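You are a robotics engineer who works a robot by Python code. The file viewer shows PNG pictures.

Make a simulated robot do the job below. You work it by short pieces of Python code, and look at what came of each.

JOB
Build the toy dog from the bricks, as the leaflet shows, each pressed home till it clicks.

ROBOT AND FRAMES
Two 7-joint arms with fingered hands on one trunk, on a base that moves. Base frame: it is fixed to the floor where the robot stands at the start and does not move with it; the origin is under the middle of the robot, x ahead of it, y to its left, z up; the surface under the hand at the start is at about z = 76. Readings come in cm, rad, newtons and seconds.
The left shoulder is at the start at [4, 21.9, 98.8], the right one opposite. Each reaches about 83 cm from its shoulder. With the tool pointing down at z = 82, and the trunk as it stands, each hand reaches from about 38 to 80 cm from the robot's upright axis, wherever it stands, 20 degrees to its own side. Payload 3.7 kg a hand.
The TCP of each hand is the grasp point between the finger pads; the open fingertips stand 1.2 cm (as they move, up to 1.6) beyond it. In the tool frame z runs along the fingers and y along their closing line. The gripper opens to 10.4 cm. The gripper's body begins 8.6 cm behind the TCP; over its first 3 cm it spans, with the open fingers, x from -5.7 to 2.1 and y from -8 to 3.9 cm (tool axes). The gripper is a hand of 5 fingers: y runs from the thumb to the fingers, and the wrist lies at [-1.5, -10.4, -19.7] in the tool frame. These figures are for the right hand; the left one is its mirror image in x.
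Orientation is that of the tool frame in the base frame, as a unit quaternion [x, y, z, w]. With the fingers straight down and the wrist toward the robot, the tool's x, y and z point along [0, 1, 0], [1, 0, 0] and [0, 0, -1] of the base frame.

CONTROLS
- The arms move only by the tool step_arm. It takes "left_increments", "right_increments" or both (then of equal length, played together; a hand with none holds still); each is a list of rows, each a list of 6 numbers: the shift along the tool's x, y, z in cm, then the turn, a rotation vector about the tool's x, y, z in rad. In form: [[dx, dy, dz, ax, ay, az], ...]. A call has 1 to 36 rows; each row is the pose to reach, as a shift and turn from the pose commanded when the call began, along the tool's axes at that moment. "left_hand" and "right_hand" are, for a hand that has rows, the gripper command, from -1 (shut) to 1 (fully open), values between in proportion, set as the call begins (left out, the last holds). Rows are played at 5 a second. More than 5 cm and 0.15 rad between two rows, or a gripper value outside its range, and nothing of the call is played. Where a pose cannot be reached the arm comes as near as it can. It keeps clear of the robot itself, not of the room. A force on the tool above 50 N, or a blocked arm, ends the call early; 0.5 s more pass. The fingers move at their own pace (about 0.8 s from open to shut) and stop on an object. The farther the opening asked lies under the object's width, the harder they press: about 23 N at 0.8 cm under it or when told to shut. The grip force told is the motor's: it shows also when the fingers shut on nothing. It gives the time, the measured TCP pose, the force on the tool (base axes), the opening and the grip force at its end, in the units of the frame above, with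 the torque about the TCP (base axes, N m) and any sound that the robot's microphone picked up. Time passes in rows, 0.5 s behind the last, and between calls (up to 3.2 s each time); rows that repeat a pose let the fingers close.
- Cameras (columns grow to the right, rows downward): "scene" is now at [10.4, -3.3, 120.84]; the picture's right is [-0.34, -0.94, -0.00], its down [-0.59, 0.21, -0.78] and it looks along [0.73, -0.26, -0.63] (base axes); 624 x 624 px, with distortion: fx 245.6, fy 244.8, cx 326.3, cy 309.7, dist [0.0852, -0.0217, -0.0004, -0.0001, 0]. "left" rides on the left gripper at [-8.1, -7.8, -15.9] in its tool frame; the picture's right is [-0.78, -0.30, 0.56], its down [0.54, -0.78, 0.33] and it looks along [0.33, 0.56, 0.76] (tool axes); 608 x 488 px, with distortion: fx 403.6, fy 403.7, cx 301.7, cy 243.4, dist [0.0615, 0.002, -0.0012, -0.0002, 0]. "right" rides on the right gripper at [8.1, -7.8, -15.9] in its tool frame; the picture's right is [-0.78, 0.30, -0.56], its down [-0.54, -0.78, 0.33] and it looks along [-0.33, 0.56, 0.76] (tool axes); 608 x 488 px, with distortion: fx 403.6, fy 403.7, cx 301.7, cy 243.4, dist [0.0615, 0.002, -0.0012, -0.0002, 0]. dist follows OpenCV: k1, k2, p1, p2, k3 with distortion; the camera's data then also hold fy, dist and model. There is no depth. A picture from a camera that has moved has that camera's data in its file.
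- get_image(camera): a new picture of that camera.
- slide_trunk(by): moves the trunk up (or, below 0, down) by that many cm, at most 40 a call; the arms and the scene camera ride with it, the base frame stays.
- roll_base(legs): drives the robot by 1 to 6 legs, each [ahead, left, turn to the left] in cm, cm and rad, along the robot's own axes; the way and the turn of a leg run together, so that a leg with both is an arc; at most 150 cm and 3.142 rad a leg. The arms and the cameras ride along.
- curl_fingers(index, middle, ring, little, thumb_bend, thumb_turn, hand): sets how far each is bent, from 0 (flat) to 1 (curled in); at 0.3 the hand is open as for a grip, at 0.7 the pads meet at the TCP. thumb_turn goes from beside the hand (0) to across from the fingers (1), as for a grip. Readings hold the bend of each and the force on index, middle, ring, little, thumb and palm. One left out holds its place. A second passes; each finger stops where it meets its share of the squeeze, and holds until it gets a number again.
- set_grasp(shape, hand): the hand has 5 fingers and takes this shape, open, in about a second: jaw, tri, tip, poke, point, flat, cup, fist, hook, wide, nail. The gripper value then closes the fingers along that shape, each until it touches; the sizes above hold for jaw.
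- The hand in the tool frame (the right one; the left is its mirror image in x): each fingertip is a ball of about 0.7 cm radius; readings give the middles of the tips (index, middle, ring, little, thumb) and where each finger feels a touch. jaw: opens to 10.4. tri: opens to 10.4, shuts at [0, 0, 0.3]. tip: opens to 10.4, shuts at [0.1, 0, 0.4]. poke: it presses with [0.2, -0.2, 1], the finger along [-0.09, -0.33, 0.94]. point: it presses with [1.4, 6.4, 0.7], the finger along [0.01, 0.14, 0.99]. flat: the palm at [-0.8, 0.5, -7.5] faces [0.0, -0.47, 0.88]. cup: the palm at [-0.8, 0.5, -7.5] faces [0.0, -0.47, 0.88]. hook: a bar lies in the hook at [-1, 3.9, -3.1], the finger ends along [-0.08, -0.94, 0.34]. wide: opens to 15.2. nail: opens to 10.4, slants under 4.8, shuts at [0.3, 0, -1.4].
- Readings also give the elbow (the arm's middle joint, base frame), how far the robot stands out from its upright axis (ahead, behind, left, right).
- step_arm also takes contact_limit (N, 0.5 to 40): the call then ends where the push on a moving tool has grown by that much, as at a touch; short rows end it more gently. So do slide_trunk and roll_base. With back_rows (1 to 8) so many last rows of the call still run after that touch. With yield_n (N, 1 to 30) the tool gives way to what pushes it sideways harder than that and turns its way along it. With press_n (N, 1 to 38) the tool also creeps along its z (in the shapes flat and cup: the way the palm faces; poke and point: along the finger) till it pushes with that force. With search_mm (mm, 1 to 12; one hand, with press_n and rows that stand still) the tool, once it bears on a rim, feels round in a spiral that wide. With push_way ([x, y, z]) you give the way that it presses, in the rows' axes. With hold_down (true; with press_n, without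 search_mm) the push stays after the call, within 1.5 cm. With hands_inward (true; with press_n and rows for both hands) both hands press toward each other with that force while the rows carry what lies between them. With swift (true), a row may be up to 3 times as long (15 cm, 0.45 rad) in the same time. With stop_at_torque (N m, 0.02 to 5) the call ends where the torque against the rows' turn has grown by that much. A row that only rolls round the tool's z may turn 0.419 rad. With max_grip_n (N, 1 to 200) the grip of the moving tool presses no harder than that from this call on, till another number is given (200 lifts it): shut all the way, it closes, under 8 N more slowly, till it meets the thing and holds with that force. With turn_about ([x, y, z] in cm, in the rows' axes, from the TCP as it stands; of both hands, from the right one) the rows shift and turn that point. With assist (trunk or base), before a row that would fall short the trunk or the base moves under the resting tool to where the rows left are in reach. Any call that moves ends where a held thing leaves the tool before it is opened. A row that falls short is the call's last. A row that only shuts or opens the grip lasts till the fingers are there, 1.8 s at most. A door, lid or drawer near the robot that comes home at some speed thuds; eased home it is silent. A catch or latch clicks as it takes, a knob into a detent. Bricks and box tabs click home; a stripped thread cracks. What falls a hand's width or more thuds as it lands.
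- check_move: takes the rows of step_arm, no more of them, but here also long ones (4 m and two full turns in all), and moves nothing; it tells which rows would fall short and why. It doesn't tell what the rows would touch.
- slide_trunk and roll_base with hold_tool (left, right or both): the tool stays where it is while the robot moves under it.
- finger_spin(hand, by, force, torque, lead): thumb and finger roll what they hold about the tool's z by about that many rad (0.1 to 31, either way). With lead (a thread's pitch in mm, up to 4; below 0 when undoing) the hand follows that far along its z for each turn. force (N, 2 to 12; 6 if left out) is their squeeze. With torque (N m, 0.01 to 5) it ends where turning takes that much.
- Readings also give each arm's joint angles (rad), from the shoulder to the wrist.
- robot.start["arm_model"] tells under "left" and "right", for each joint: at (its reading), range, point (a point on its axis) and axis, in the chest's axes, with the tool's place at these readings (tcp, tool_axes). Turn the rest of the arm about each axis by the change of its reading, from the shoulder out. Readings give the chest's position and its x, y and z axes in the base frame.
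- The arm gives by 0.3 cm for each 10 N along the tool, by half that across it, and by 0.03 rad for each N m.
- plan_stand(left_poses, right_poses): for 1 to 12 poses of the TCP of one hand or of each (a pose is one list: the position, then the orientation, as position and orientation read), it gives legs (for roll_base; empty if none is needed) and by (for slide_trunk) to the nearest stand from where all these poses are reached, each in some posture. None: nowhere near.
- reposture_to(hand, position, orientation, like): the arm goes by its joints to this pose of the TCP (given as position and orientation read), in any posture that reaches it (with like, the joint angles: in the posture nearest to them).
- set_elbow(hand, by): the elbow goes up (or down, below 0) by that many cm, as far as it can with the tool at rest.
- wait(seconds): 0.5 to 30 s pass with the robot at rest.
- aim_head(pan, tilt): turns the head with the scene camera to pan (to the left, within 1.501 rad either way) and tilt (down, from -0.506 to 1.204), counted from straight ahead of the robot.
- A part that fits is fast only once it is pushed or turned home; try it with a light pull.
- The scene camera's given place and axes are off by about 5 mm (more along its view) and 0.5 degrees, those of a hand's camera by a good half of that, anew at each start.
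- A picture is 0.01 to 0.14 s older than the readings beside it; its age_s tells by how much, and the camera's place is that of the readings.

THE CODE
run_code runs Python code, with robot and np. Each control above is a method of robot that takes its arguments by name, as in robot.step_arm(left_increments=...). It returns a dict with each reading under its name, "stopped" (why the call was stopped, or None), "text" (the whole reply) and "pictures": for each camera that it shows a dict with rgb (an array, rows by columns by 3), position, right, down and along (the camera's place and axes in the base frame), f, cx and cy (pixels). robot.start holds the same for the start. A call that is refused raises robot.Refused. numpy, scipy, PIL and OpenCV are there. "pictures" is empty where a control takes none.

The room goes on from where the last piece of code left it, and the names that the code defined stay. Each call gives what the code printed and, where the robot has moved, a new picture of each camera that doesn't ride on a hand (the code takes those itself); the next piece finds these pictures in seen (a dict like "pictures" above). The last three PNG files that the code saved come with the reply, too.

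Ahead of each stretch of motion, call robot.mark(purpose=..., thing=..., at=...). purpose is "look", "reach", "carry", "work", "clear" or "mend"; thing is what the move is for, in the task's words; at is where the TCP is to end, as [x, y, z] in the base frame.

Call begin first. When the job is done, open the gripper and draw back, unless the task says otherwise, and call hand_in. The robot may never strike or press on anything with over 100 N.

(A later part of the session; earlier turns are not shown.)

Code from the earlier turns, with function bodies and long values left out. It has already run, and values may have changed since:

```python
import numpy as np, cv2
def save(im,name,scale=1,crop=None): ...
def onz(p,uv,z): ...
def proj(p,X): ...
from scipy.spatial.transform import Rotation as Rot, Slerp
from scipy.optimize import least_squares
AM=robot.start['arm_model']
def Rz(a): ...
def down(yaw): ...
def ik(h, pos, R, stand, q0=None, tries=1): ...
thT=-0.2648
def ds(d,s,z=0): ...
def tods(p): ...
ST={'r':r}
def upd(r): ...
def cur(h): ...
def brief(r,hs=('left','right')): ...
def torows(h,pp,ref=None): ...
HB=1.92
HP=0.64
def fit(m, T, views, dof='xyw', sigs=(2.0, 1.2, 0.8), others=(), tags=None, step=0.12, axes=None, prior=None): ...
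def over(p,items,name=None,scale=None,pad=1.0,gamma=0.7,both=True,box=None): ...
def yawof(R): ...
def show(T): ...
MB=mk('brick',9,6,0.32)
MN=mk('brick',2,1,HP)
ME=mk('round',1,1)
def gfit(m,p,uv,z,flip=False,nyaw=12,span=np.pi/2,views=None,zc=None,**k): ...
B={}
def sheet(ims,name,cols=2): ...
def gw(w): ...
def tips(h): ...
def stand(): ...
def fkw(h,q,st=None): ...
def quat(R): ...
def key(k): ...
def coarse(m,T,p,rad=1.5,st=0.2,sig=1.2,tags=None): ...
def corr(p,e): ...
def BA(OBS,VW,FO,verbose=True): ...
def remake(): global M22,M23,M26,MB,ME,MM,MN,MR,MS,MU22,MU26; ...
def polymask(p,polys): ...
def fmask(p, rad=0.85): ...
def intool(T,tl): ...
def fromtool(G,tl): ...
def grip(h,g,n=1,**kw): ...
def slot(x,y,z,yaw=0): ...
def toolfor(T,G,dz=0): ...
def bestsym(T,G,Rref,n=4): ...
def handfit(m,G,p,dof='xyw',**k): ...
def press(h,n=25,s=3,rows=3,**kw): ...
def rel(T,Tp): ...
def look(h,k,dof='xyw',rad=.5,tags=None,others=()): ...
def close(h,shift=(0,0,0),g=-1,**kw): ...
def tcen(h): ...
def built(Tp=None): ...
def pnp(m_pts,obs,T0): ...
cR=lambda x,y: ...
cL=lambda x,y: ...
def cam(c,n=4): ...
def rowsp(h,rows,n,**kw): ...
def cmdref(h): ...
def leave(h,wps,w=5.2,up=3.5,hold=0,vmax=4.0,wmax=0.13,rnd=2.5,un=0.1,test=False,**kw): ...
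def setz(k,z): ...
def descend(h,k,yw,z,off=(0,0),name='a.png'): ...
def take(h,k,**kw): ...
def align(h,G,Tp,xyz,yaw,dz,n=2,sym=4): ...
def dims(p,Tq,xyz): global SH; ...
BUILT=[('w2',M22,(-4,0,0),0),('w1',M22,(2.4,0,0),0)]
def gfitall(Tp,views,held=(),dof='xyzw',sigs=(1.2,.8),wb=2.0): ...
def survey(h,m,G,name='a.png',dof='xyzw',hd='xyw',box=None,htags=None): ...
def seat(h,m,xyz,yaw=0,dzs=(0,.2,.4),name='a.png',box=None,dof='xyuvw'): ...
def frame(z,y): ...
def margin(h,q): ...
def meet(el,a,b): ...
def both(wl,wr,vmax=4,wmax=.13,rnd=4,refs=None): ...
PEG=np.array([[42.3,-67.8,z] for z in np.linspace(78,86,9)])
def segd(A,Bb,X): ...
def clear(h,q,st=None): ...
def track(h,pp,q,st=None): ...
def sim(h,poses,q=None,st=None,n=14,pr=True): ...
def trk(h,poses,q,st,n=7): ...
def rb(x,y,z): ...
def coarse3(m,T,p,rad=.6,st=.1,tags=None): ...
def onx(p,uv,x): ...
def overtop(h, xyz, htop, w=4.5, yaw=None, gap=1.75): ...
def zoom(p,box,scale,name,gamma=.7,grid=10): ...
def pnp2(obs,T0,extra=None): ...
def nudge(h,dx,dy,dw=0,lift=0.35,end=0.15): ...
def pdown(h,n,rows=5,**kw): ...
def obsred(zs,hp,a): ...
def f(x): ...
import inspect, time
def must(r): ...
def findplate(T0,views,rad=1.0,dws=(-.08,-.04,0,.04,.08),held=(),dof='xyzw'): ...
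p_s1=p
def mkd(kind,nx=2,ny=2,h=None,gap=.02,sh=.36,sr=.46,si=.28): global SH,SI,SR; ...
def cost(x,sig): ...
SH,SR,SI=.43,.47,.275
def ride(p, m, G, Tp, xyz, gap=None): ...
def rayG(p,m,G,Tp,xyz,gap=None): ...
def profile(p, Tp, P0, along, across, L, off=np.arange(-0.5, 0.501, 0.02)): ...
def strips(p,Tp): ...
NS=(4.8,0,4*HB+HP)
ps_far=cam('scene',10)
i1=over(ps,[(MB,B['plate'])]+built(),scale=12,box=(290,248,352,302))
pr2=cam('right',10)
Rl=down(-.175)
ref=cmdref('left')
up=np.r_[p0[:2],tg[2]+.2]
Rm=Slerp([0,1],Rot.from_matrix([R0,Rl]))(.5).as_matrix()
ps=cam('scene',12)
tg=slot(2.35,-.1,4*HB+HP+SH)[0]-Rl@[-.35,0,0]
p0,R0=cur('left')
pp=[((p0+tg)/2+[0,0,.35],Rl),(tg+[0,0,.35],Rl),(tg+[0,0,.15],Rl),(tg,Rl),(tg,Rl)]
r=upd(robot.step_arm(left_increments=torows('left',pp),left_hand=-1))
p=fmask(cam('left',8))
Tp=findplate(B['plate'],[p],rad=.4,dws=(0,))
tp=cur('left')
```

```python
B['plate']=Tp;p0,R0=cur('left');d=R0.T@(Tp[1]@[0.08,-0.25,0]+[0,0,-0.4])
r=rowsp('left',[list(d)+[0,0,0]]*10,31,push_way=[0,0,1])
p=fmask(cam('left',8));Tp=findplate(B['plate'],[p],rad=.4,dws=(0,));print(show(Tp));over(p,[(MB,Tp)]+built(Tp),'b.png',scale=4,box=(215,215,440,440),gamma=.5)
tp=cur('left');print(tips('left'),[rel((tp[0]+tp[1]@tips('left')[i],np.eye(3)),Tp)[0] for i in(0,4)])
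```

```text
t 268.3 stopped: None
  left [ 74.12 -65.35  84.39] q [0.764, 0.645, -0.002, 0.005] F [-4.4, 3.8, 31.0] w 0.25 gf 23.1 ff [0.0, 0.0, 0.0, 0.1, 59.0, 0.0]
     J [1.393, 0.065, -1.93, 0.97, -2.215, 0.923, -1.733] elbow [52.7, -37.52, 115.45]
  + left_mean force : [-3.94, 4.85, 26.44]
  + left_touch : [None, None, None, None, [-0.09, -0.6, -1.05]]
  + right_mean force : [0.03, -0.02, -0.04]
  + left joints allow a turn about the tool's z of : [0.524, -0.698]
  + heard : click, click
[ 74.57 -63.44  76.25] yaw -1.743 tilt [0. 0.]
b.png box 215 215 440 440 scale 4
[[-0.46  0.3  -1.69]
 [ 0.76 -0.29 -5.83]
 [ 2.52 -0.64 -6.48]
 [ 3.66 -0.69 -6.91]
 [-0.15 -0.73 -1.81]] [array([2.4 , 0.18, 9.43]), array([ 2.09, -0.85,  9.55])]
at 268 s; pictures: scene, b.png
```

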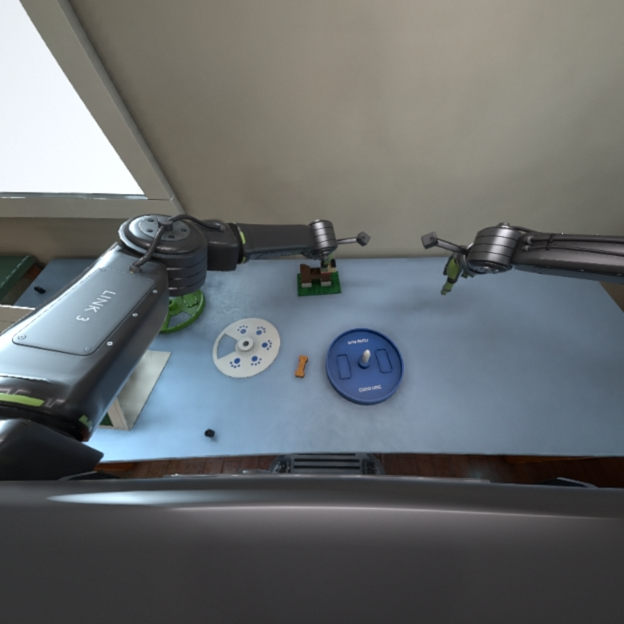

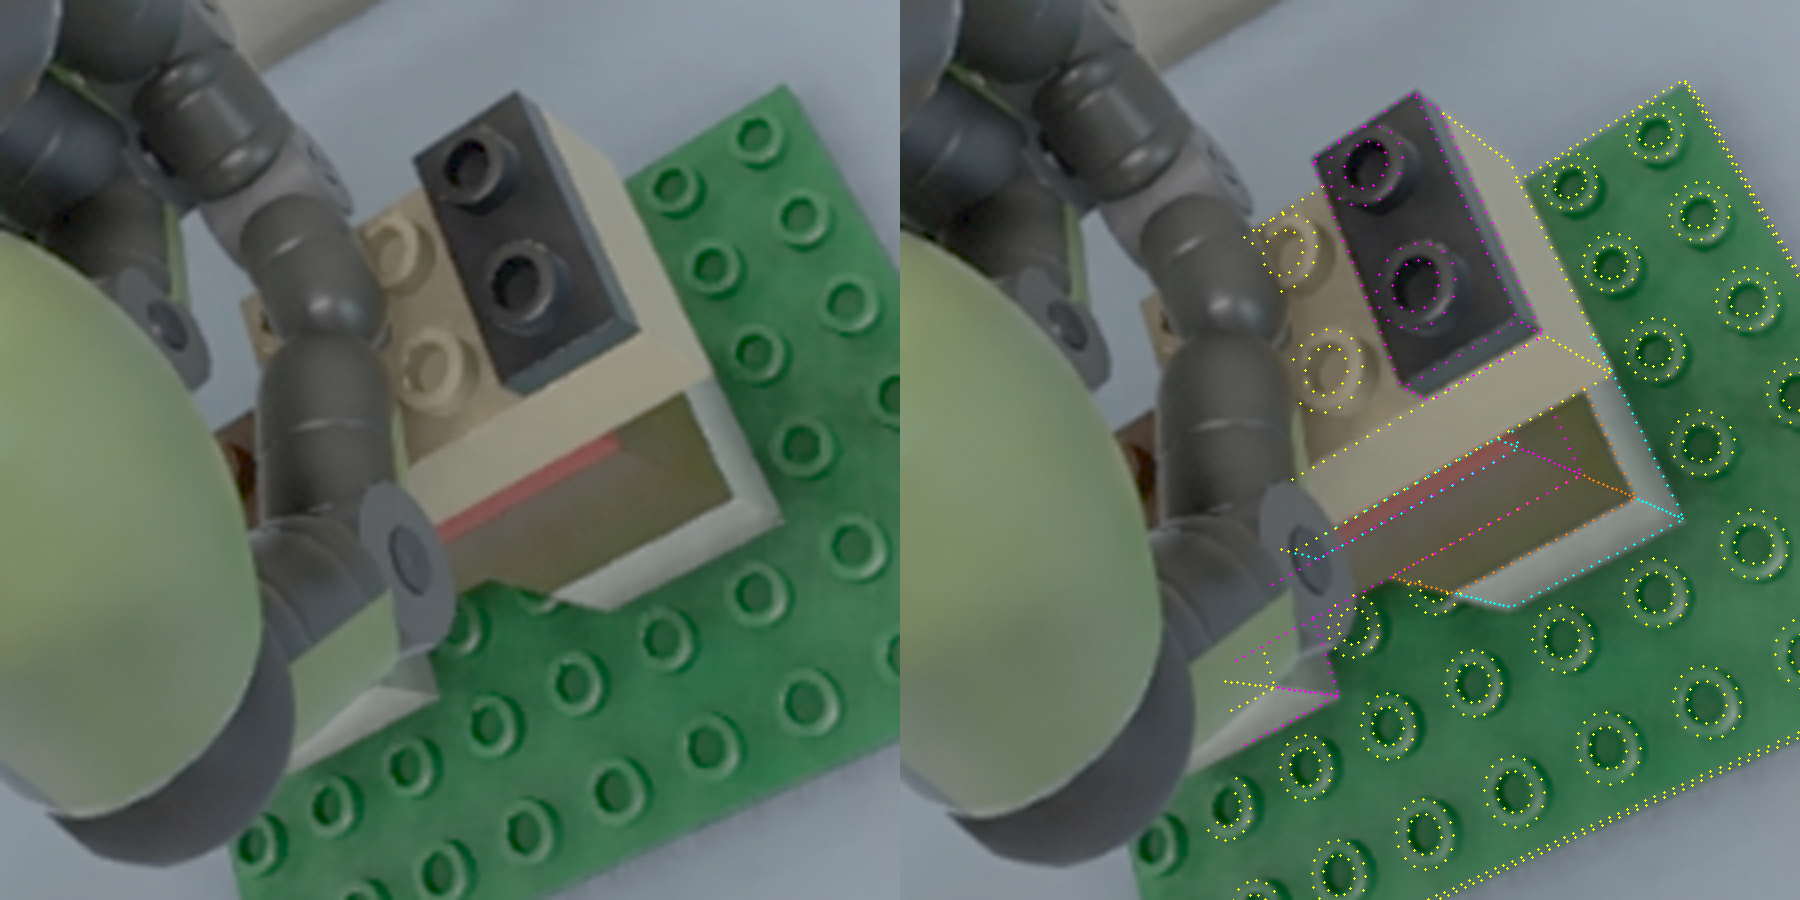

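```python
B['plate']=(np.array([74.57,-63.42,76.15]),Rz(-1.743))
T,s_=gfit(ME,ps_far,(38,290),76.12,nyaw=1);print(show(T),s_,tods(T[0]));B['e2']=T
i1=over(ps_far,[(ME,T)],scale=16,box=(22,276,58,304))
T1,s_=fit(ME,B['e1'],[ps_far],'xy',sigs=(1.2,.8));print(show(T1),s_,tods(T1[0]));i2=over(ps_far,[(ME,T1)],scale=16,box=(191,420,227,448));sheet([i1,i2],'a.png',cols=1)
for uv in[(0,256),(33,258),(0,298),(20,265)]: print(uv,[tods(onz(ps_far,uv,z)[0]) for z in(70,76,82)])
for uv in[(51,259),(11,306),(168,352),(130,430),(42,306)]: print(uv,tods(onz(ps_far,uv,76.1)[0]))
for h in('left','right'):
    _,_,pts=fkw(h,np.array(ST['r'][h+'_joint angles']));print(h,[tods(x).round(1) for x in pts])
print(ST['r']['stands out']); print(PEG.shape)
```

```text
[93.13 19.31 76.12] yaw 0.023 tilt [0. 0.] 0.30634219296774484 [84.82 43.01 76.12]
[ 37.47 -28.63  76.17] yaw -0.109 tilt [0. 0.] 0.3593301983350535 [ 43.66 -17.82  76.17]
(0, 256) [array([106.25,  75.42,  70.  ]), array([100.22,  65.18,  76.  ]), array([94.2 , 54.94, 82.  ])]
(33, 258) [array([105.33,  63.4 ,  70.  ]), array([99.39, 54.18, 76.  ]), array([93.44, 44.97, 82.  ])]
(0, 298) [array([87.09, 62.61, 70.  ]), array([82.71, 53.46, 76.  ]), array([78.32, 44.31, 82.  ])]
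(20, 265) [array([101.81,  65.67,  70.  ]), array([96.16, 56.26, 76.  ]), array([90.52, 46.85, 82.  ])]
(51, 259) [98.89 48.15 76.1 ]
(11, 306) [79.71 48.29 76.1 ]
(168, 352) [64.28 -1.08 76.1 ]
(130, 430) [45.31  0.34 76.1 ]
(42, 306) [79.68 39.71 76.1 ]
left [array([ 29.2, -29. , 121.8]), array([ 29.3, -22.1, 121.7]), array([ 38.6, -21.6, 120.1]), array([ 60.4, -22.3, 115.4]), array([ 67.2, -28.1, 111.9]), array([ 78. , -42.8, 104.1]), array([ 81.4, -42.5,  99.7])]
right [array([ 28.9, -59.1, 121.8]), array([ 28.8, -65.9, 121.8]), array([ 34.1, -73.8, 122.3]), array([ 48.1, -91.3, 122.4]), array([ 55.1, -86.1, 118.5]), array([ 67.1, -72.4, 110.4]), array([ 70. , -73.8, 106. ])]
[68.5, 30.6, 29.7, 54.7]
(9, 3)
at 268 s; pictures: a.png
```

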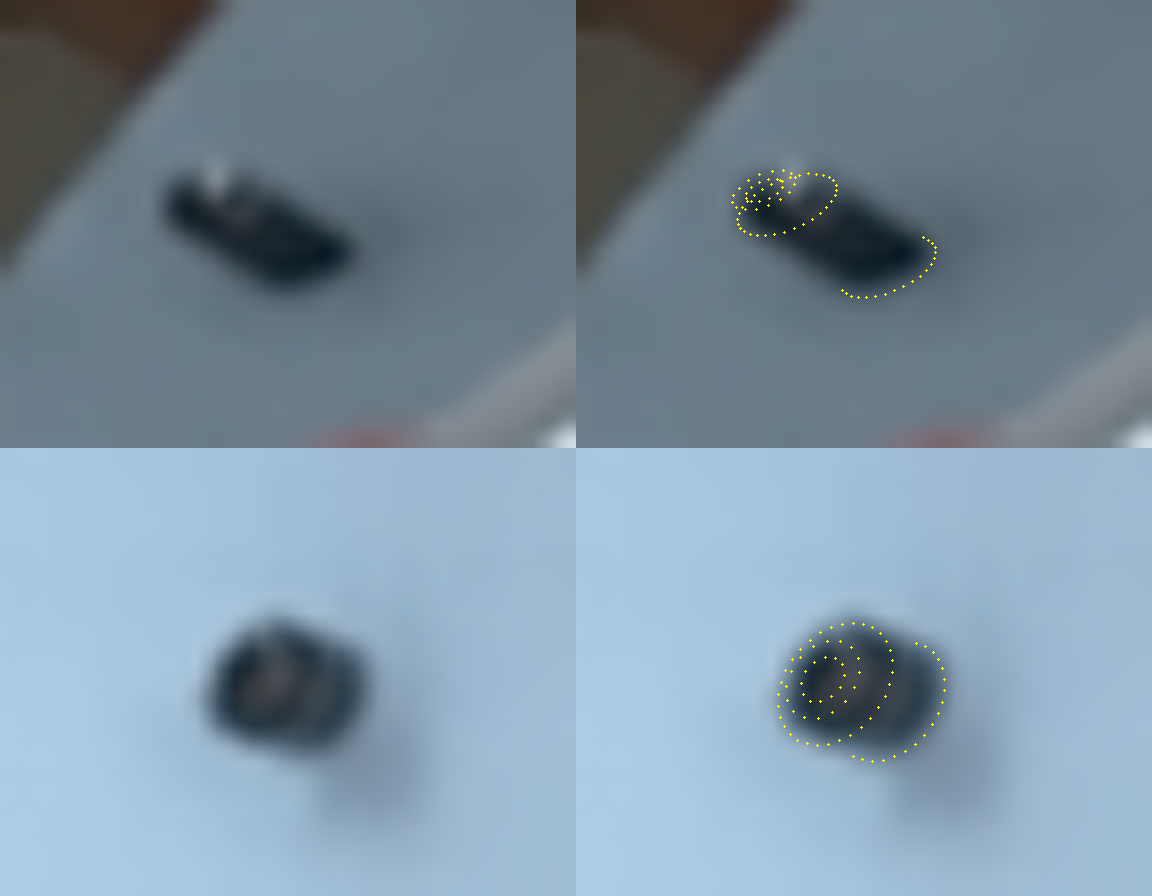

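```python
sp=robot.start['pictures'];print(sp.keys())
save(((sp['scene']['rgb']/255.)**.6*255).astype(np.uint8),'a.png',2)
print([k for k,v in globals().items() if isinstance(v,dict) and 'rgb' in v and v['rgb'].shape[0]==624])
import os;print(os.listdir('.'))
ps=cam('scene',4);zoom(ps,(0,400,624,520),3,'b.png',gamma=.5)
```

```text
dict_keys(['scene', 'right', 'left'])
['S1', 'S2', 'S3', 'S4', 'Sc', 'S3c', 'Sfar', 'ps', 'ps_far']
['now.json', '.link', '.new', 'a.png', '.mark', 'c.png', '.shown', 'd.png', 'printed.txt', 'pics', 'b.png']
at 268 s; pictures: a.png, b.png
```

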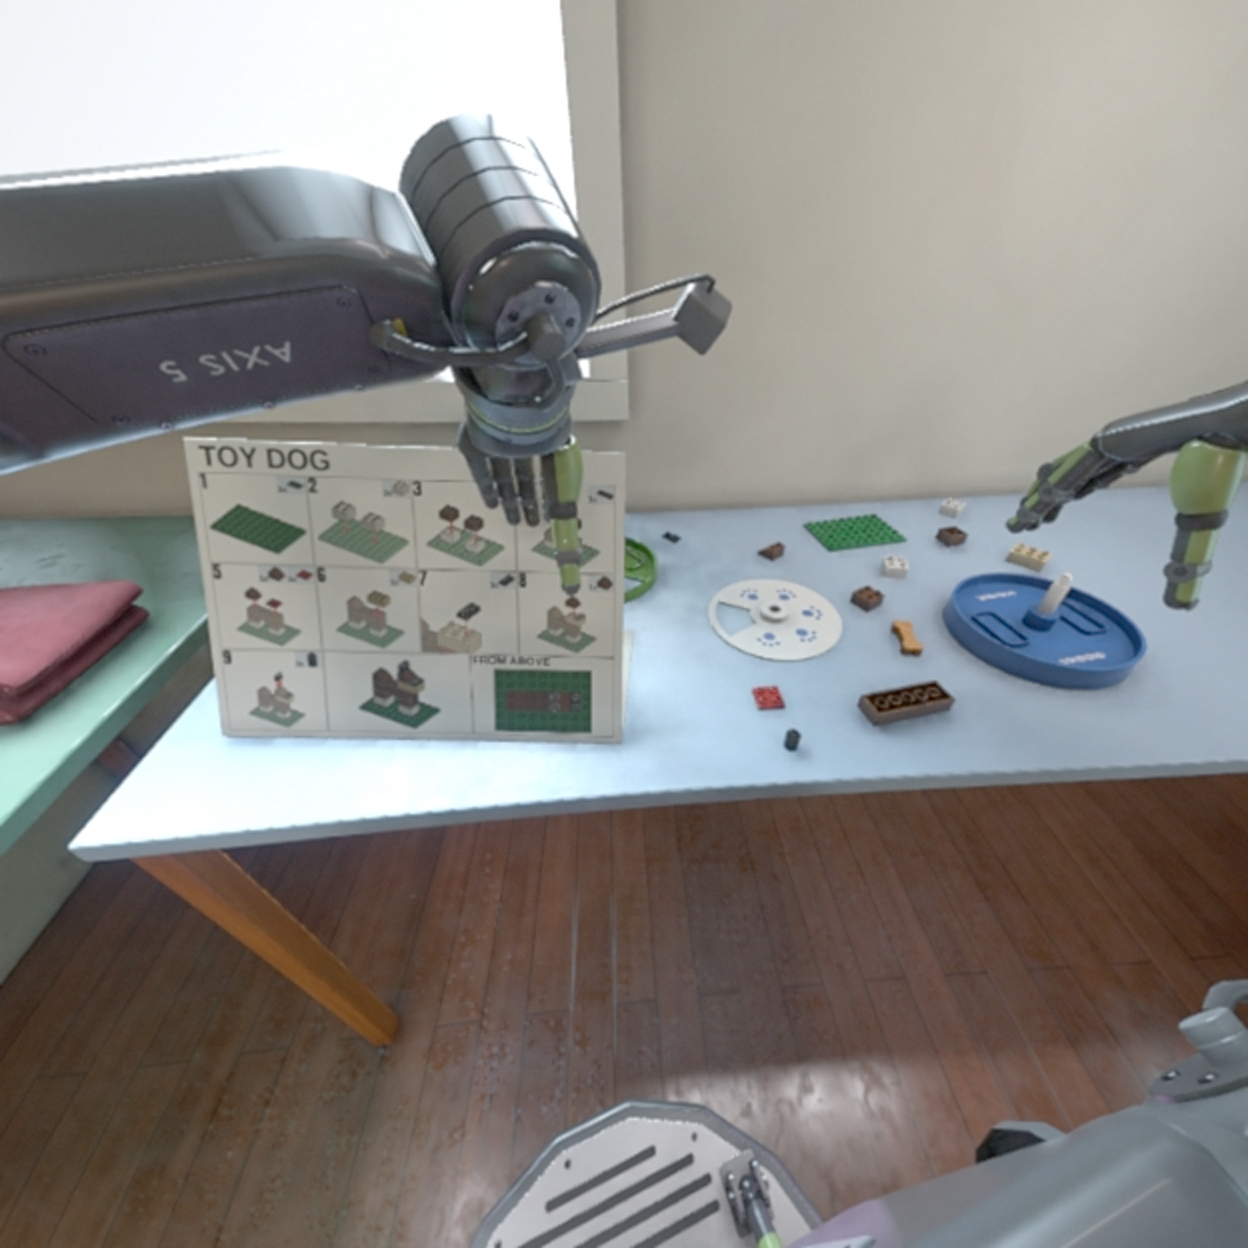

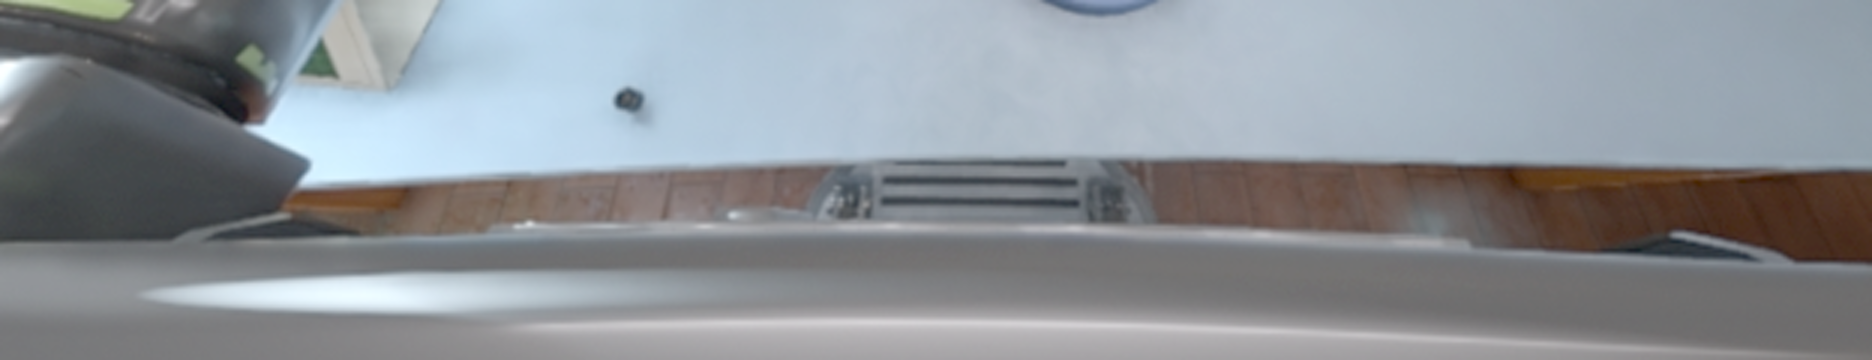

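```python
s0p=dict(sp['scene']);print({k:(np.round(v,2) if k!='rgb' else 0) for k,v in s0p.items() if k not in('rgb','model')})
for nm,uv,z in[('leg',(188,523),0),('leg',(200,512),0),('legtop',(67,430),73),('legtop',(110,425),73),('corner',(35,424),76),('cab',(0,425),76),('cab',(107,312),76),('cab floor',(0,492),0),('cabfloor',(42,437),0)]: print(nm,tods(onz(s0p,uv,z)[0]).round(1))
for z in(10,20,28):
    print(z,[onz(s0p,uv,z)[0].round(1) for uv in[(315,552),(350,553),(275,578),(240,618),(385,583),(410,612)]])
for z in (10,20,28): print(z,[ (Rz(.275)@(onz(ps,uv,z)[0]-[13.07,-49.08,0])).round(1) for uv in[(271,472),(385,472),(285,454),(372,454)]])
```

```text
{'position': array([ 10.4 ,  -3.3 , 120.84]), 'right': array([-0.34, -0.94, -0.  ]), 'down': array([-0.59,  0.21, -0.78]), 'along': array([ 0.73, -0.26, -0.63]), 'f': np.float64(245.6), 'cx': np.float64(326.3), 'cy': np.float64(309.7), 'fy': np.float64(244.8), 'dist': array([ 0.09, -0.02, -0.  , -0.  ,  0.  ]), 'age_s': np.float64(0.03)}
leg [40.3 48.2  0. ]
leg [43.  44.9  0. ]
legtop [38.7 45.5 73. ]
legtop [38.8 38.4 73. ]
corner [38.7 48.8 76. ]
cab [39.1 54.6 76. ]
cab [70.6 55.3 76. ]
cab floor [ 57.5 124.1   0. ]
cabfloor [ 78.9 124.4   0. ]
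10 [array([26.5, -5.1, 10. ]), array([ 22.6, -15.4,  10. ]), array([25.6,  7.6, 10. ]), array([21.7, 17.9, 10. ]), array([ 13.7, -22.5,  10. ]), array([  6.8, -26.3,  10. ])]
20 [array([25.1, -4.9, 20. ]), array([ 21.5, -14.3,  20. ]), array([24.2,  6.6, 20. ]), array([20.7, 16. , 20. ]), array([ 13.4, -20.8,  20. ]), array([  7.1, -24.2,  20. ])]
28 [array([23.9, -4.8, 28. ]), array([ 20.6, -13.4,  28. ]), array([23.1,  5.9, 28. ]), array([19.8, 14.4, 28. ]), array([ 13.1, -19.4,  28. ]), array([  7.4, -22.5,  28. ])]
10 [array([11.6, 23.9, 10. ]), array([ 12. , -25.3,  10. ]), array([18.1, 18.6, 10. ]), array([ 18.4, -20.4,  10. ])]
20 [array([11.5, 22. , 20. ]), array([ 11.8, -23.4,  20. ]), array([17.4, 17.1, 20. ]), array([ 17.7, -18.9,  20. ])]
28 [array([11.4, 20.6, 28. ]), array([ 11.7, -21.9,  28. ]), array([16.9, 16. , 28. ]), array([ 17.2, -17.7,  28. ])]
at 268 s; pictures: none, as the robot has not moved
```

```python
def stnd(d0,s0,hr,cz): c=ds(d0,s0);return [c[0],c[1],thT+hr,cz]
print(thT)
LEG=np.array([[40.5,43],[40.5,48],[45,43]])
def legd(d0,s0): return np.hypot(LEG[:,0]-d0,LEG[:,1]-s0).min()
def bestpost(h,pos,R,st,q0):
    rg=np.array(AM[h]['range']);e,q=ik(h,pos,R,st,q0,tries=1)
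    if e>.3: return e,q,-99,0
    def f(q):
        p_,Rq,_=fkw(h,q,st);c=clear(h,q,st)[0]
        return np.r_[(p_-pos)*3,60*Rot.from_matrix(Rq@R.T).as_rotvec(),0.3*max(0,9-c),5*np.maximum(0,.25-margin(h,q))]
    s=least_squares(f,q,bounds=(rg[:,0]+.02,rg[:,1]-.02),max_nfev=40);return np.linalg.norm(s.fun[:6])/3,s.x,clear(h,s.x,st)[0],clear(h,q,st)[0]
S2=np.r_[B['s2'][0][:2],77.45];qr0=np.array([1.42,.1,-1.95,1.0,1.0,-.8,1.0]);res=[]
t0=time.time()
for d0 in(26,30):
  for s0_ in(-30,-20,-10,0,10,16):
    for hr in(0,.35,.7,1.05):
      for cz in(112,122):
        st=stnd(d0,s0_,hr,cz);e,q,c,c0=bestpost('right',S2,down(.32),st,qr0)
        if e<.2: res.append((c,c0,d0,s0_,hr,cz,margin('right',q).min(),q))
res.sort(key=lambda x:-x[0]);print(time.time()-t0)
for x in res[:25]: print(np.round(x[:7],2),x[7].round(2),tods(fkw('right',x[7],stnd(*x[2:6]))[2][3]).round(0))
```

```text
-0.2648
45.680641889572144
[  5.28   5.22  30.     0.     0.35 112.     0.58] [ 1.39  0.18 -1.83  1.53  0.73 -1.09  1.43] [ 72. -12. 106.]
[  5.28   5.22  26.     0.     0.7  122.     0.88] [ 1.08  0.59 -1.69  1.54  0.44 -1.03  1.51] [ 72. -11. 109.]
[  5.28   5.22  30.   -10.     0.7  112.     0.73] [ 1.38  0.33 -1.78  1.48  0.73 -1.18  1.54] [ 75. -11. 106.]
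[  5.28   5.22  26.   -10.     0.7  112.     0.73] [ 1.42  0.35 -1.84  1.38  0.8  -1.07  1.47] [ 72. -11. 107.]
[  5.28   5.22  26.   -20.     1.05 112.     0.75] [ 1.42  0.56 -1.82  1.32  0.83 -1.1   1.54] [ 74. -11. 107.]
[  5.28   5.22  26.     0.     0.7  112.     0.75] [ 1.35  0.67 -1.77  1.76  0.65 -1.15  1.51] [ 74. -11. 106.]
[  5.28   5.22  30.   -10.     0.7  122.     0.65] [ 1.18  0.25 -1.82  1.26  0.57 -1.03  1.58] [ 73. -10. 110.]
[  5.28   5.22  30.    16.     0.7  122.     0.49] [ 0.85  1.04 -1.64  2.03  0.17 -1.05  1.6 ] [ 74. -10. 110.]
[  5.28   5.22  26.    10.     0.7  122.     0.7 ] [ 1.06  0.87 -1.77  1.81  0.33 -0.99  1.59] [ 72. -10. 111.]
[  5.28   5.22  30.     0.     0.7  112.     0.65] [ 1.35  0.63 -1.8   1.86  0.62 -1.24  1.61] [ 78. -10. 106.]
[  5.28   5.22  30.   -20.     1.05 112.     0.74] [ 1.42  0.53 -1.82  1.41  0.8  -1.18  1.64] [ 77. -10. 107.]
[  5.28   5.22  30.   -10.     1.05 112.     0.69] [ 1.35  0.82 -1.77  1.83  0.65 -1.29  1.73] [ 81.  -9. 107.]
[  5.28   5.22  30.    10.     0.7  122.     0.6 ] [ 1.03  0.85 -1.78  1.91  0.26 -1.1   1.67] [ 76.  -9. 110.]
[  5.28   5.22  26.   -10.     1.05 112.     0.72] [ 1.41  0.86 -1.84  1.74  0.69 -1.17  1.66] [ 77. -10. 108.]
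[  5.28   5.22  30.     0.     0.7  122.     0.73] [ 1.15  0.55 -1.84  1.65  0.42 -1.1   1.68] [ 76.  -9. 110.]
[  5.28   5.22  30.   -10.     1.05 122.     0.8 ] [ 1.12  0.73 -1.77  1.61  0.46 -1.15  1.8 ] [ 79.  -8. 111.]
[  5.28   5.22  30.   -20.     1.05 122.     0.7 ] [ 1.23  0.42 -1.87  1.18  0.68 -1.01  1.7 ] [ 74.  -9. 112.]
[  5.28   5.22  26.     0.     1.05 122.     0.68] [ 0.97  1.04 -1.67  1.83  0.34 -1.08  1.76] [ 77.  -8. 112.]
[  5.28   5.22  26.   -10.     1.05 122.     0.76] [ 1.16  0.76 -1.8   1.53  0.51 -1.04  1.74] [ 76.  -8. 112.]
[  5.28   5.22  30.     0.     1.05 122.     0.6 ] [ 1.05  0.99 -1.81  1.92  0.3  -1.18  1.89] [ 81.  -6. 112.]
[  5.28   5.22  30.    10.     1.05 122.     0.39] [ 0.84  1.25 -1.76  2.12  0.1  -1.13  1.95] [ 81.  -5. 114.]
[  5.28   5.22  26.    10.     1.05 122.     0.48] [ 0.97  1.29 -1.85  2.03  0.15 -1.    1.92] [ 77.  -5. 116.]
[  5.28   5.22  26.    16.     1.05 122.     0.41] [ 0.92  1.44 -1.91  2.1  -0.   -0.92  2.  ] [ 76.  -3. 118.]
[  5.28   5.22  30.    16.     1.05 122.     0.32] [ 0.81  1.4  -1.87  2.2  -0.06 -1.06  2.05] [ 80.  -3. 117.]
[  5.28   4.91  30.    10.     0.35 122.     0.54] [ 1.27  0.39 -2.02  1.64  0.44 -0.93  1.62] [ 71.  -9. 112.]
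at 268 s; pictures: none, as the robot has not moved
```

```python
E2=np.r_[B['e2'][0][:2],77.6];ql0=np.array([1.35,.4,-1.95,1.0,-2.1,.9,-1.7]);t0=time.time();res=[]
for d0,s0_ in((26,8),(26,14),(29,12),(22,20),(18,25)):
  for hr in(0,.2,.4,.6):
    for cz in(114,122):
        st=stnd(d0,s0_,hr,cz);e,q,c,c0=bestpost('right',S2,down(.32),st,qr0);o=[]
        for yw in(-1.2,-.7,-.2,.3):
            el,ql=ik('left',E2,down(yw),st,ql0);o.append((round(el,1),round(clear('left',ql,st)[0],1),round(margin('left',ql).min(),2)))
        print(d0,s0_,hr,cz,'leg %.0f'%legd(d0,s0_),'R e%.1f best %.1f nat %.1f'%(e,c,c0),'L',' '.join('%.1f/%.1f/%.2f'%x for x in o))
print(time.time()-t0)
```

```text
26 8 0 114 leg 38 R e0.1 best 0.3 nat -0.6 L 3.9/4.0/0.05 2.1/2.8/0.05 0.0/1.5/0.53 0.0/-2.0/0.55
26 8 0 122 leg 38 R e0.1 best 0.1 nat -1.3 L 1.3/-2.1/0.05 0.8/2.7/0.05 0.0/0.8/0.49 0.0/-2.3/0.46
26 8 0.2 114 leg 38 R e0.1 best 2.6 nat 2.4 L 3.7/-0.9/0.05 3.2/1.5/0.05 0.0/0.3/0.61 0.0/-3.5/0.60
26 8 0.2 122 leg 38 R e0.1 best 2.5 nat 1.5 L 2.9/-0.6/0.05 1.7/0.8/0.05 0.0/-0.9/0.57 0.0/-4.2/0.57
26 8 0.4 114 leg 38 R e0.0 best 4.6 nat 4.4 L 5.1/0.9/0.05 4.8/-0.2/0.05 0.0/-1.7/0.28 0.0/-5.3/0.55
26 8 0.4 122 leg 38 R e0.0 best 4.6 nat 3.5 L 5.6/-0.2/0.05 3.3/-0.6/0.05 0.2/-3.4/0.05 0.0/-5.2/0.40
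26 8 0.6 114 leg 38 R e0.0 best 5.3 nat 4.1 L 7.4/0.6/0.05 6.8/-2.9/0.05 1.4/-3.8/0.05 0.4/-5.3/0.05
26 8 0.6 122 leg 38 R e0.0 best 5.3 nat 5.2 L 8.6/0.6/0.05 7.6/-4.0/0.05 3.1/-4.2/0.05 2.6/-4.4/0.08
26 14 0 114 leg 32 R e0.1 best 1.0 nat -0.5 L 3.7/7.6/0.05 0.4/5.9/0.05 0.0/3.5/0.55 0.0/-0.1/0.53
26 14 0 122 leg 32 R e0.1 best 1.1 nat -0.9 L 1.6/6.0/0.05 0.7/5.0/0.05 0.0/2.7/0.46 0.0/-0.7/0.43
26 14 0.2 114 leg 32 R e0.1 best 2.9 nat 2.2 L 3.7/5.8/0.05 1.7/4.2/0.05 0.0/2.2/0.58 0.0/-1.7/0.60
26 14 0.2 122 leg 32 R e0.1 best 3.1 nat 1.5 L 2.7/3.2/0.05 1.6/3.2/0.05 0.0/1.0/0.53 0.0/-2.8/0.55
26 14 0.4 114 leg 32 R e0.0 best 4.7 nat 3.3 L 4.6/3.9/0.05 3.3/2.2/0.05 0.0/0.3/0.55 0.0/-4.0/0.47
26 14 0.4 122 leg 32 R e0.0 best 4.7 nat 3.4 L 4.9/2.3/0.05 4.0/1.1/0.05 0.0/-1.5/0.39 0.0/-5.2/0.34
26 14 0.6 114 leg 32 R e0.0 best 4.9 nat 2.5 L 6.6/2.7/0.05 5.3/-0.4/0.05 0.0/-3.4/0.05 0.1/-5.3/0.05
26 14 0.6 122 leg 32 R e0.0 best 5.3 nat 5.0 L 7.6/2.4/0.05 6.2/-1.6/0.05 1.9/-3.6/0.05 2.1/-4.1/0.05
29 12 0 114 leg 33 R e0.1 best 2.2 nat 1.5 L 4.1/7.9/0.05 0.2/6.2/0.05 0.0/3.8/0.53 0.0/0.4/0.47
29 12 0 122 leg 33 R e0.1 best 2.3 nat 0.7 L 1.6/6.9/0.05 0.4/5.6/0.05 0.0/3.1/0.36 0.0/-0.0/0.36
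29 12 0.2 114 leg 33 R e0.0 best 4.3 nat 3.8 L 3.7/6.3/0.05 1.3/4.5/0.05 0.0/2.6/0.55 0.0/-1.1/0.55
29 12 0.2 122 leg 33 R e0.0 best 4.3 nat 2.9 L 2.3/4.4/0.05 1.1/3.8/0.05 0.0/1.6/0.52 0.0/-1.8/0.46
29 12 0.4 114 leg 33 R e0.0 best 5.3 nat 3.6 L 4.1/4.3/0.05 2.8/2.5/0.05 0.0/1.0/0.62 0.0/-2.9/0.60
29 12 0.4 122 leg 33 R e0.0 best 5.3 nat 4.9 L 3.9/2.3/0.05 3.3/1.3/0.05 0.0/-0.4/0.57 0.0/-4.3/0.50
29 12 0.6 114 leg 33 R e0.0 best 4.8 nat 2.7 L 5.6/2.5/0.05 4.6/0.4/0.05 0.0/-1.6/0.30 0.0/-5.3/0.27
29 12 0.6 122 leg 33 R e0.0 best 5.3 nat 5.2 L 6.4/1.6/0.05 5.3/-1.0/0.05 0.3/-3.4/0.05 0.0/-5.0/0.07
22 20 0 114 leg 30 R e0.1 best -0.6 nat -3.1 L 3.4/8.2/0.05 0.2/6.8/0.05 0.0/3.9/0.58 0.0/-0.2/0.60
22 20 0 122 leg 30 R e0.1 best -0.2 nat -2.7 L 1.9/5.9/0.05 0.7/5.3/0.05 0.0/2.7/0.54 0.0/-1.2/0.55
22 20 0.2 114 leg 30 R e0.1 best 1.1 nat -0.8 L 3.9/6.4/0.05 1.7/4.7/0.05 0.0/2.2/0.63 0.0/-2.2/0.56
22 20 0.2 122 leg 30 R e0.1 best 1.6 nat -0.8 L 3.7/4.3/0.05 2.5/3.2/0.05 0.0/0.5/0.57 0.0/-4.2/0.43
22 20 0.4 114 leg 30 R e0.1 best 2.5 nat 1.1 L 5.5/5.0/0.05 3.7/2.5/0.05 0.0/-0.8/0.31 0.0/-5.1/0.14
22 20 0.4 122 leg 30 R e0.1 best 3.1 nat 1.0 L 6.3/4.0/0.05 4.7/1.0/0.05 1.1/-2.4/0.07 1.7/-4.6/0.05
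22 20 0.6 114 leg 30 R e0.0 best 3.3 nat 2.2 L 7.9/4.7/0.05 6.0/-0.3/0.05 2.4/-1.5/0.05 3.5/-4.1/0.05
22 20 0.6 122 leg 30 R e0.0 best 4.3 nat 2.5 L 9.3/2.7/0.05 7.3/-1.5/0.05 4.6/-2.0/0.05 5.5/-4.1/0.05
18 25 0 114 leg 29 R e0.1 best -1.9 nat -5.2 L 3.5/8.0/0.05 0.7/6.4/0.05 0.0/3.4/0.62 0.0/-1.2/0.62
18 25 0 122 leg 29 R e0.1 best -1.6 nat -4.2 L 2.8/5.5/0.05 1.5/4.7/0.05 0.0/1.7/0.59 0.0/-3.3/0.53
18 25 0.2 114 leg 29 R e0.1 best -0.6 nat -3.3 L 4.9/6.6/0.05 2.6/4.3/0.05 0.0/0.8/0.43 0.0/-4.8/0.23
18 25 0.2 122 leg 29 R e0.1 best 0.1 nat -2.6 L 5.5/5.3/0.05 3.7/2.8/0.05 0.8/-1.8/0.10 1.8/-4.7/0.10
18 25 0.4 114 leg 29 R e0.1 best 0.3 nat -1.8 L 10.3/1.9/0.05 5.0/1.8/0.05 2.0/-1.2/0.05 3.1/-3.8/0.05
18 25 0.4 122 leg 29 R e0.1 best 1.4 nat -1.2 L 8.5/3.5/0.05 6.4/0.4/0.05 4.2/-1.6/0.05 5.2/-4.1/0.05
18 25 0.6 114 leg 29 R e0.1 best 0.6 nat -0.7 L 12.5/-0.1/0.05 7.7/-0.1/0.05 6.0/-0.0/0.05 7.3/-2.4/0.05
18 25 0.6 122 leg 29 R e0.1 best 2.3 nat 0.2 L 11.6/0.0/0.05 9.4/-0.5/0.05 8.1/-0.5/0.05 9.3/-2.8/0.05
44.82569980621338
at 268 s; pictures: none, as the robot has not moved
```

```python
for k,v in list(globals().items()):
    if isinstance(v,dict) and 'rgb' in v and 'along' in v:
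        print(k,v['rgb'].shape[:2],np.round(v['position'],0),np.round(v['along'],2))
for h in('left','right'):
    save(((sp[h]['rgb']/255.)**.6*255).astype(np.uint8),'a.png' if h=='left' else 'b.png',1)
print(robot.start['text'][-900:])
```

```text
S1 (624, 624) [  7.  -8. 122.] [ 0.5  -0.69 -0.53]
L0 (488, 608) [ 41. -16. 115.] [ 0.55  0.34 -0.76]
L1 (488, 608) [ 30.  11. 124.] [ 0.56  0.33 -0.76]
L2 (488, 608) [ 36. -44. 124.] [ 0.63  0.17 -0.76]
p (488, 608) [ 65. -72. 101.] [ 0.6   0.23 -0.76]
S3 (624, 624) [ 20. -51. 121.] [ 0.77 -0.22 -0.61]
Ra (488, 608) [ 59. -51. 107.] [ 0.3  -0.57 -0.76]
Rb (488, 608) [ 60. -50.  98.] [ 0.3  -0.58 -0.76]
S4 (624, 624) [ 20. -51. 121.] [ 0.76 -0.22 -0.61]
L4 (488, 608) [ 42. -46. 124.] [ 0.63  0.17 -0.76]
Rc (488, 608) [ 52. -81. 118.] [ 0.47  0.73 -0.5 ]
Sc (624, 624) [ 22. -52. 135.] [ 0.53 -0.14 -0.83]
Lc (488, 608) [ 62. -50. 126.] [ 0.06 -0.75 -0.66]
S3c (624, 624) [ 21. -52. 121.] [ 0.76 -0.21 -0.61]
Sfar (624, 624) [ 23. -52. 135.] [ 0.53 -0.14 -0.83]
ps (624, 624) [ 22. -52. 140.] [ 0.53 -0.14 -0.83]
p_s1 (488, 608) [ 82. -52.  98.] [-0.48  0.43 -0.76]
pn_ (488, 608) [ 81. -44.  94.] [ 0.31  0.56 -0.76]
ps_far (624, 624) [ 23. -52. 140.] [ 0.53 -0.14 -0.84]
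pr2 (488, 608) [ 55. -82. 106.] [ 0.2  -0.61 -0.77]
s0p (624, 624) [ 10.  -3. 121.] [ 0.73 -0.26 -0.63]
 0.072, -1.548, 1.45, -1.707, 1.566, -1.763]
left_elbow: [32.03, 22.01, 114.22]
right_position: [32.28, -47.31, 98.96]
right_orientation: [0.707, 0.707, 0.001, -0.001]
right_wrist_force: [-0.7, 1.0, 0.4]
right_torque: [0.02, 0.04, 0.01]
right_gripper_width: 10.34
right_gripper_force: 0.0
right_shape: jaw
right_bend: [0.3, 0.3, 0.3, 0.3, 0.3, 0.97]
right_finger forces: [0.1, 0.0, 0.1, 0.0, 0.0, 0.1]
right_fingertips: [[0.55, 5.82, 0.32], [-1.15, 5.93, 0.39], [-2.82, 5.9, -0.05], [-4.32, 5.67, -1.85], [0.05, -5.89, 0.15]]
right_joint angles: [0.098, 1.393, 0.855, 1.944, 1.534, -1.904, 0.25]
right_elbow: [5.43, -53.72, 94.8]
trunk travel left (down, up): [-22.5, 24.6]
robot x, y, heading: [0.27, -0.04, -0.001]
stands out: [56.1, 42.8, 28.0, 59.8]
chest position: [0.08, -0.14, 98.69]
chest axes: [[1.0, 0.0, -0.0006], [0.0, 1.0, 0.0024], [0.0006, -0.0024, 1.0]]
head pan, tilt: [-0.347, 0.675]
at 268 s; pictures: a.png, b.png
```

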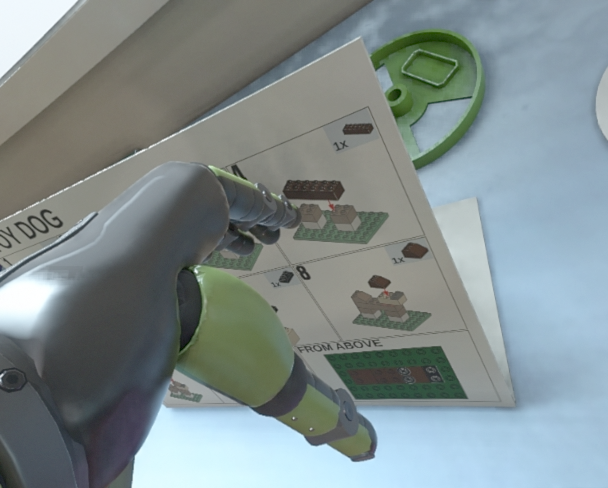

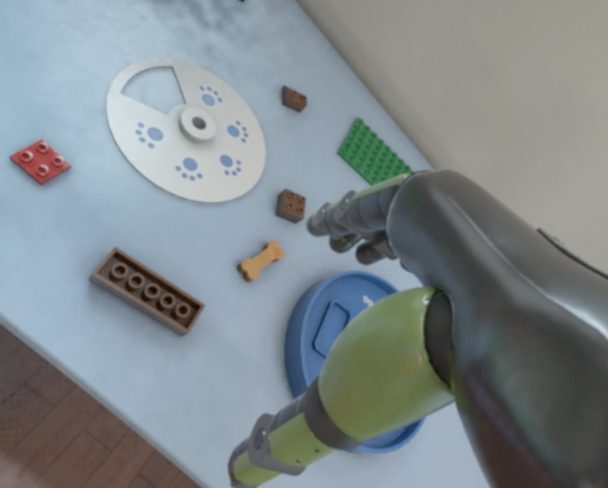

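```python
save(((p_s1['rgb']/255.)**.6*255).astype(np.uint8),'a.png',2);print(proj(p_s1,[rb(0,0,76),rb(0,0,60),rb(10,0,76),rb(10,0,90)]))
pr_,Rr=cur('right')
for hr in(.6,1.2):
    R=down(thT+hr)
    for x in(34,28,24,20,16):
        rows=torows('right',[(rb(40,-25,92),down(thT)),(rb(x+6,0,84),R),(rb(x,0,80),R)]);c=robot.check_move(right_increments=rows);print(hr,x,c['text'][:260].replace('\n',' | '))
```

```text
[[ -88.56  449.47]
 [  54.49  440.12]
 [ -59.43  472.27]
 [-306.62  501.61]]
0.6 34 every row is in reach | right fingertips at the last pose, as now bent (base frame): [[48.3, -56.6, 79.5], [48.9, -58.2, 79.5], [45.6, -61.0, 85.4], [45.9, -62.1, 86.1], [42.2, -59.6, 79.7]]
0.6 28 every row is in reach | right fingertips at the last pose, as now bent (base frame): [[42.5, -55.0, 79.5], [43.1, -56.6, 79.5], [39.9, -59.4, 85.5], [40.1, -60.4, 86.2], [36.5, -57.9, 79.7]]
0.6 24 every row is in reach | right fingertips at the last pose, as now bent (base frame): [[38.7, -53.9, 79.5], [39.2, -55.5, 79.6], [36.0, -58.3, 85.5], [36.3, -59.4, 86.2], [32.6, -56.8, 79.7]]
0.6 20 every row is in reach | right fingertips at the last pose, as now bent (base frame): [[34.8, -52.8, 79.6], [35.4, -54.4, 79.6], [32.2, -57.2, 85.5], [32.4, -58.3, 86.2], [28.8, -55.7, 79.7]]
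0.6 16 right hand would fall short: row 3 (row 3: the arm would meet the robot's body; short by 5.8 cm and 0.0 rad; no clear posture reaches the last pose from here; it does with the base -7.1 cm ahead and 7.1 to the left; it does with the tool turned by [-0.087, 0.2
1.2 34 every row is in reach | right fingertips at the last pose, as now bent (base frame): [[46.8, -55.3, 79.5], [48.1, -56.3, 79.5], [47.1, -60.5, 85.4], [47.9, -61.2, 86.1], [43.4, -61.2, 79.7]]
1.2 28 every row is in reach | right fingertips at the last pose, as now bent (base frame): [[41.0, -53.7, 79.5], [42.4, -54.7, 79.5], [41.3, -58.8, 85.5], [42.1, -59.6, 86.2], [37.7, -59.5, 79.7]]
1.2 24 every row is in reach | right fingertips at the last pose, as now bent (base frame): [[37.1, -52.6, 79.6], [38.5, -53.6, 79.5], [37.4, -57.7, 85.5], [38.3, -58.5, 86.2], [33.8, -58.4, 79.7]]
1.2 20 every row is in reach | right fingertips at the last pose, as now bent (base frame): [[33.3, -51.5, 79.6], [34.7, -52.5, 79.6], [33.6, -56.7, 85.5], [34.4, -57.4, 86.2], [30.0, -57.4, 79.7]]
1.2 16 every row is in reach | right fingertips at the last pose, as now bent (base frame): [[29.4, -50.4, 79.6], [30.8, -51.4, 79.6], [29.7, -55.6, 85.5], [30.6, -56.3, 86.2], [26.1, -56.3, 79.7]]
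at 268 s; pictures: scene, a.png
```

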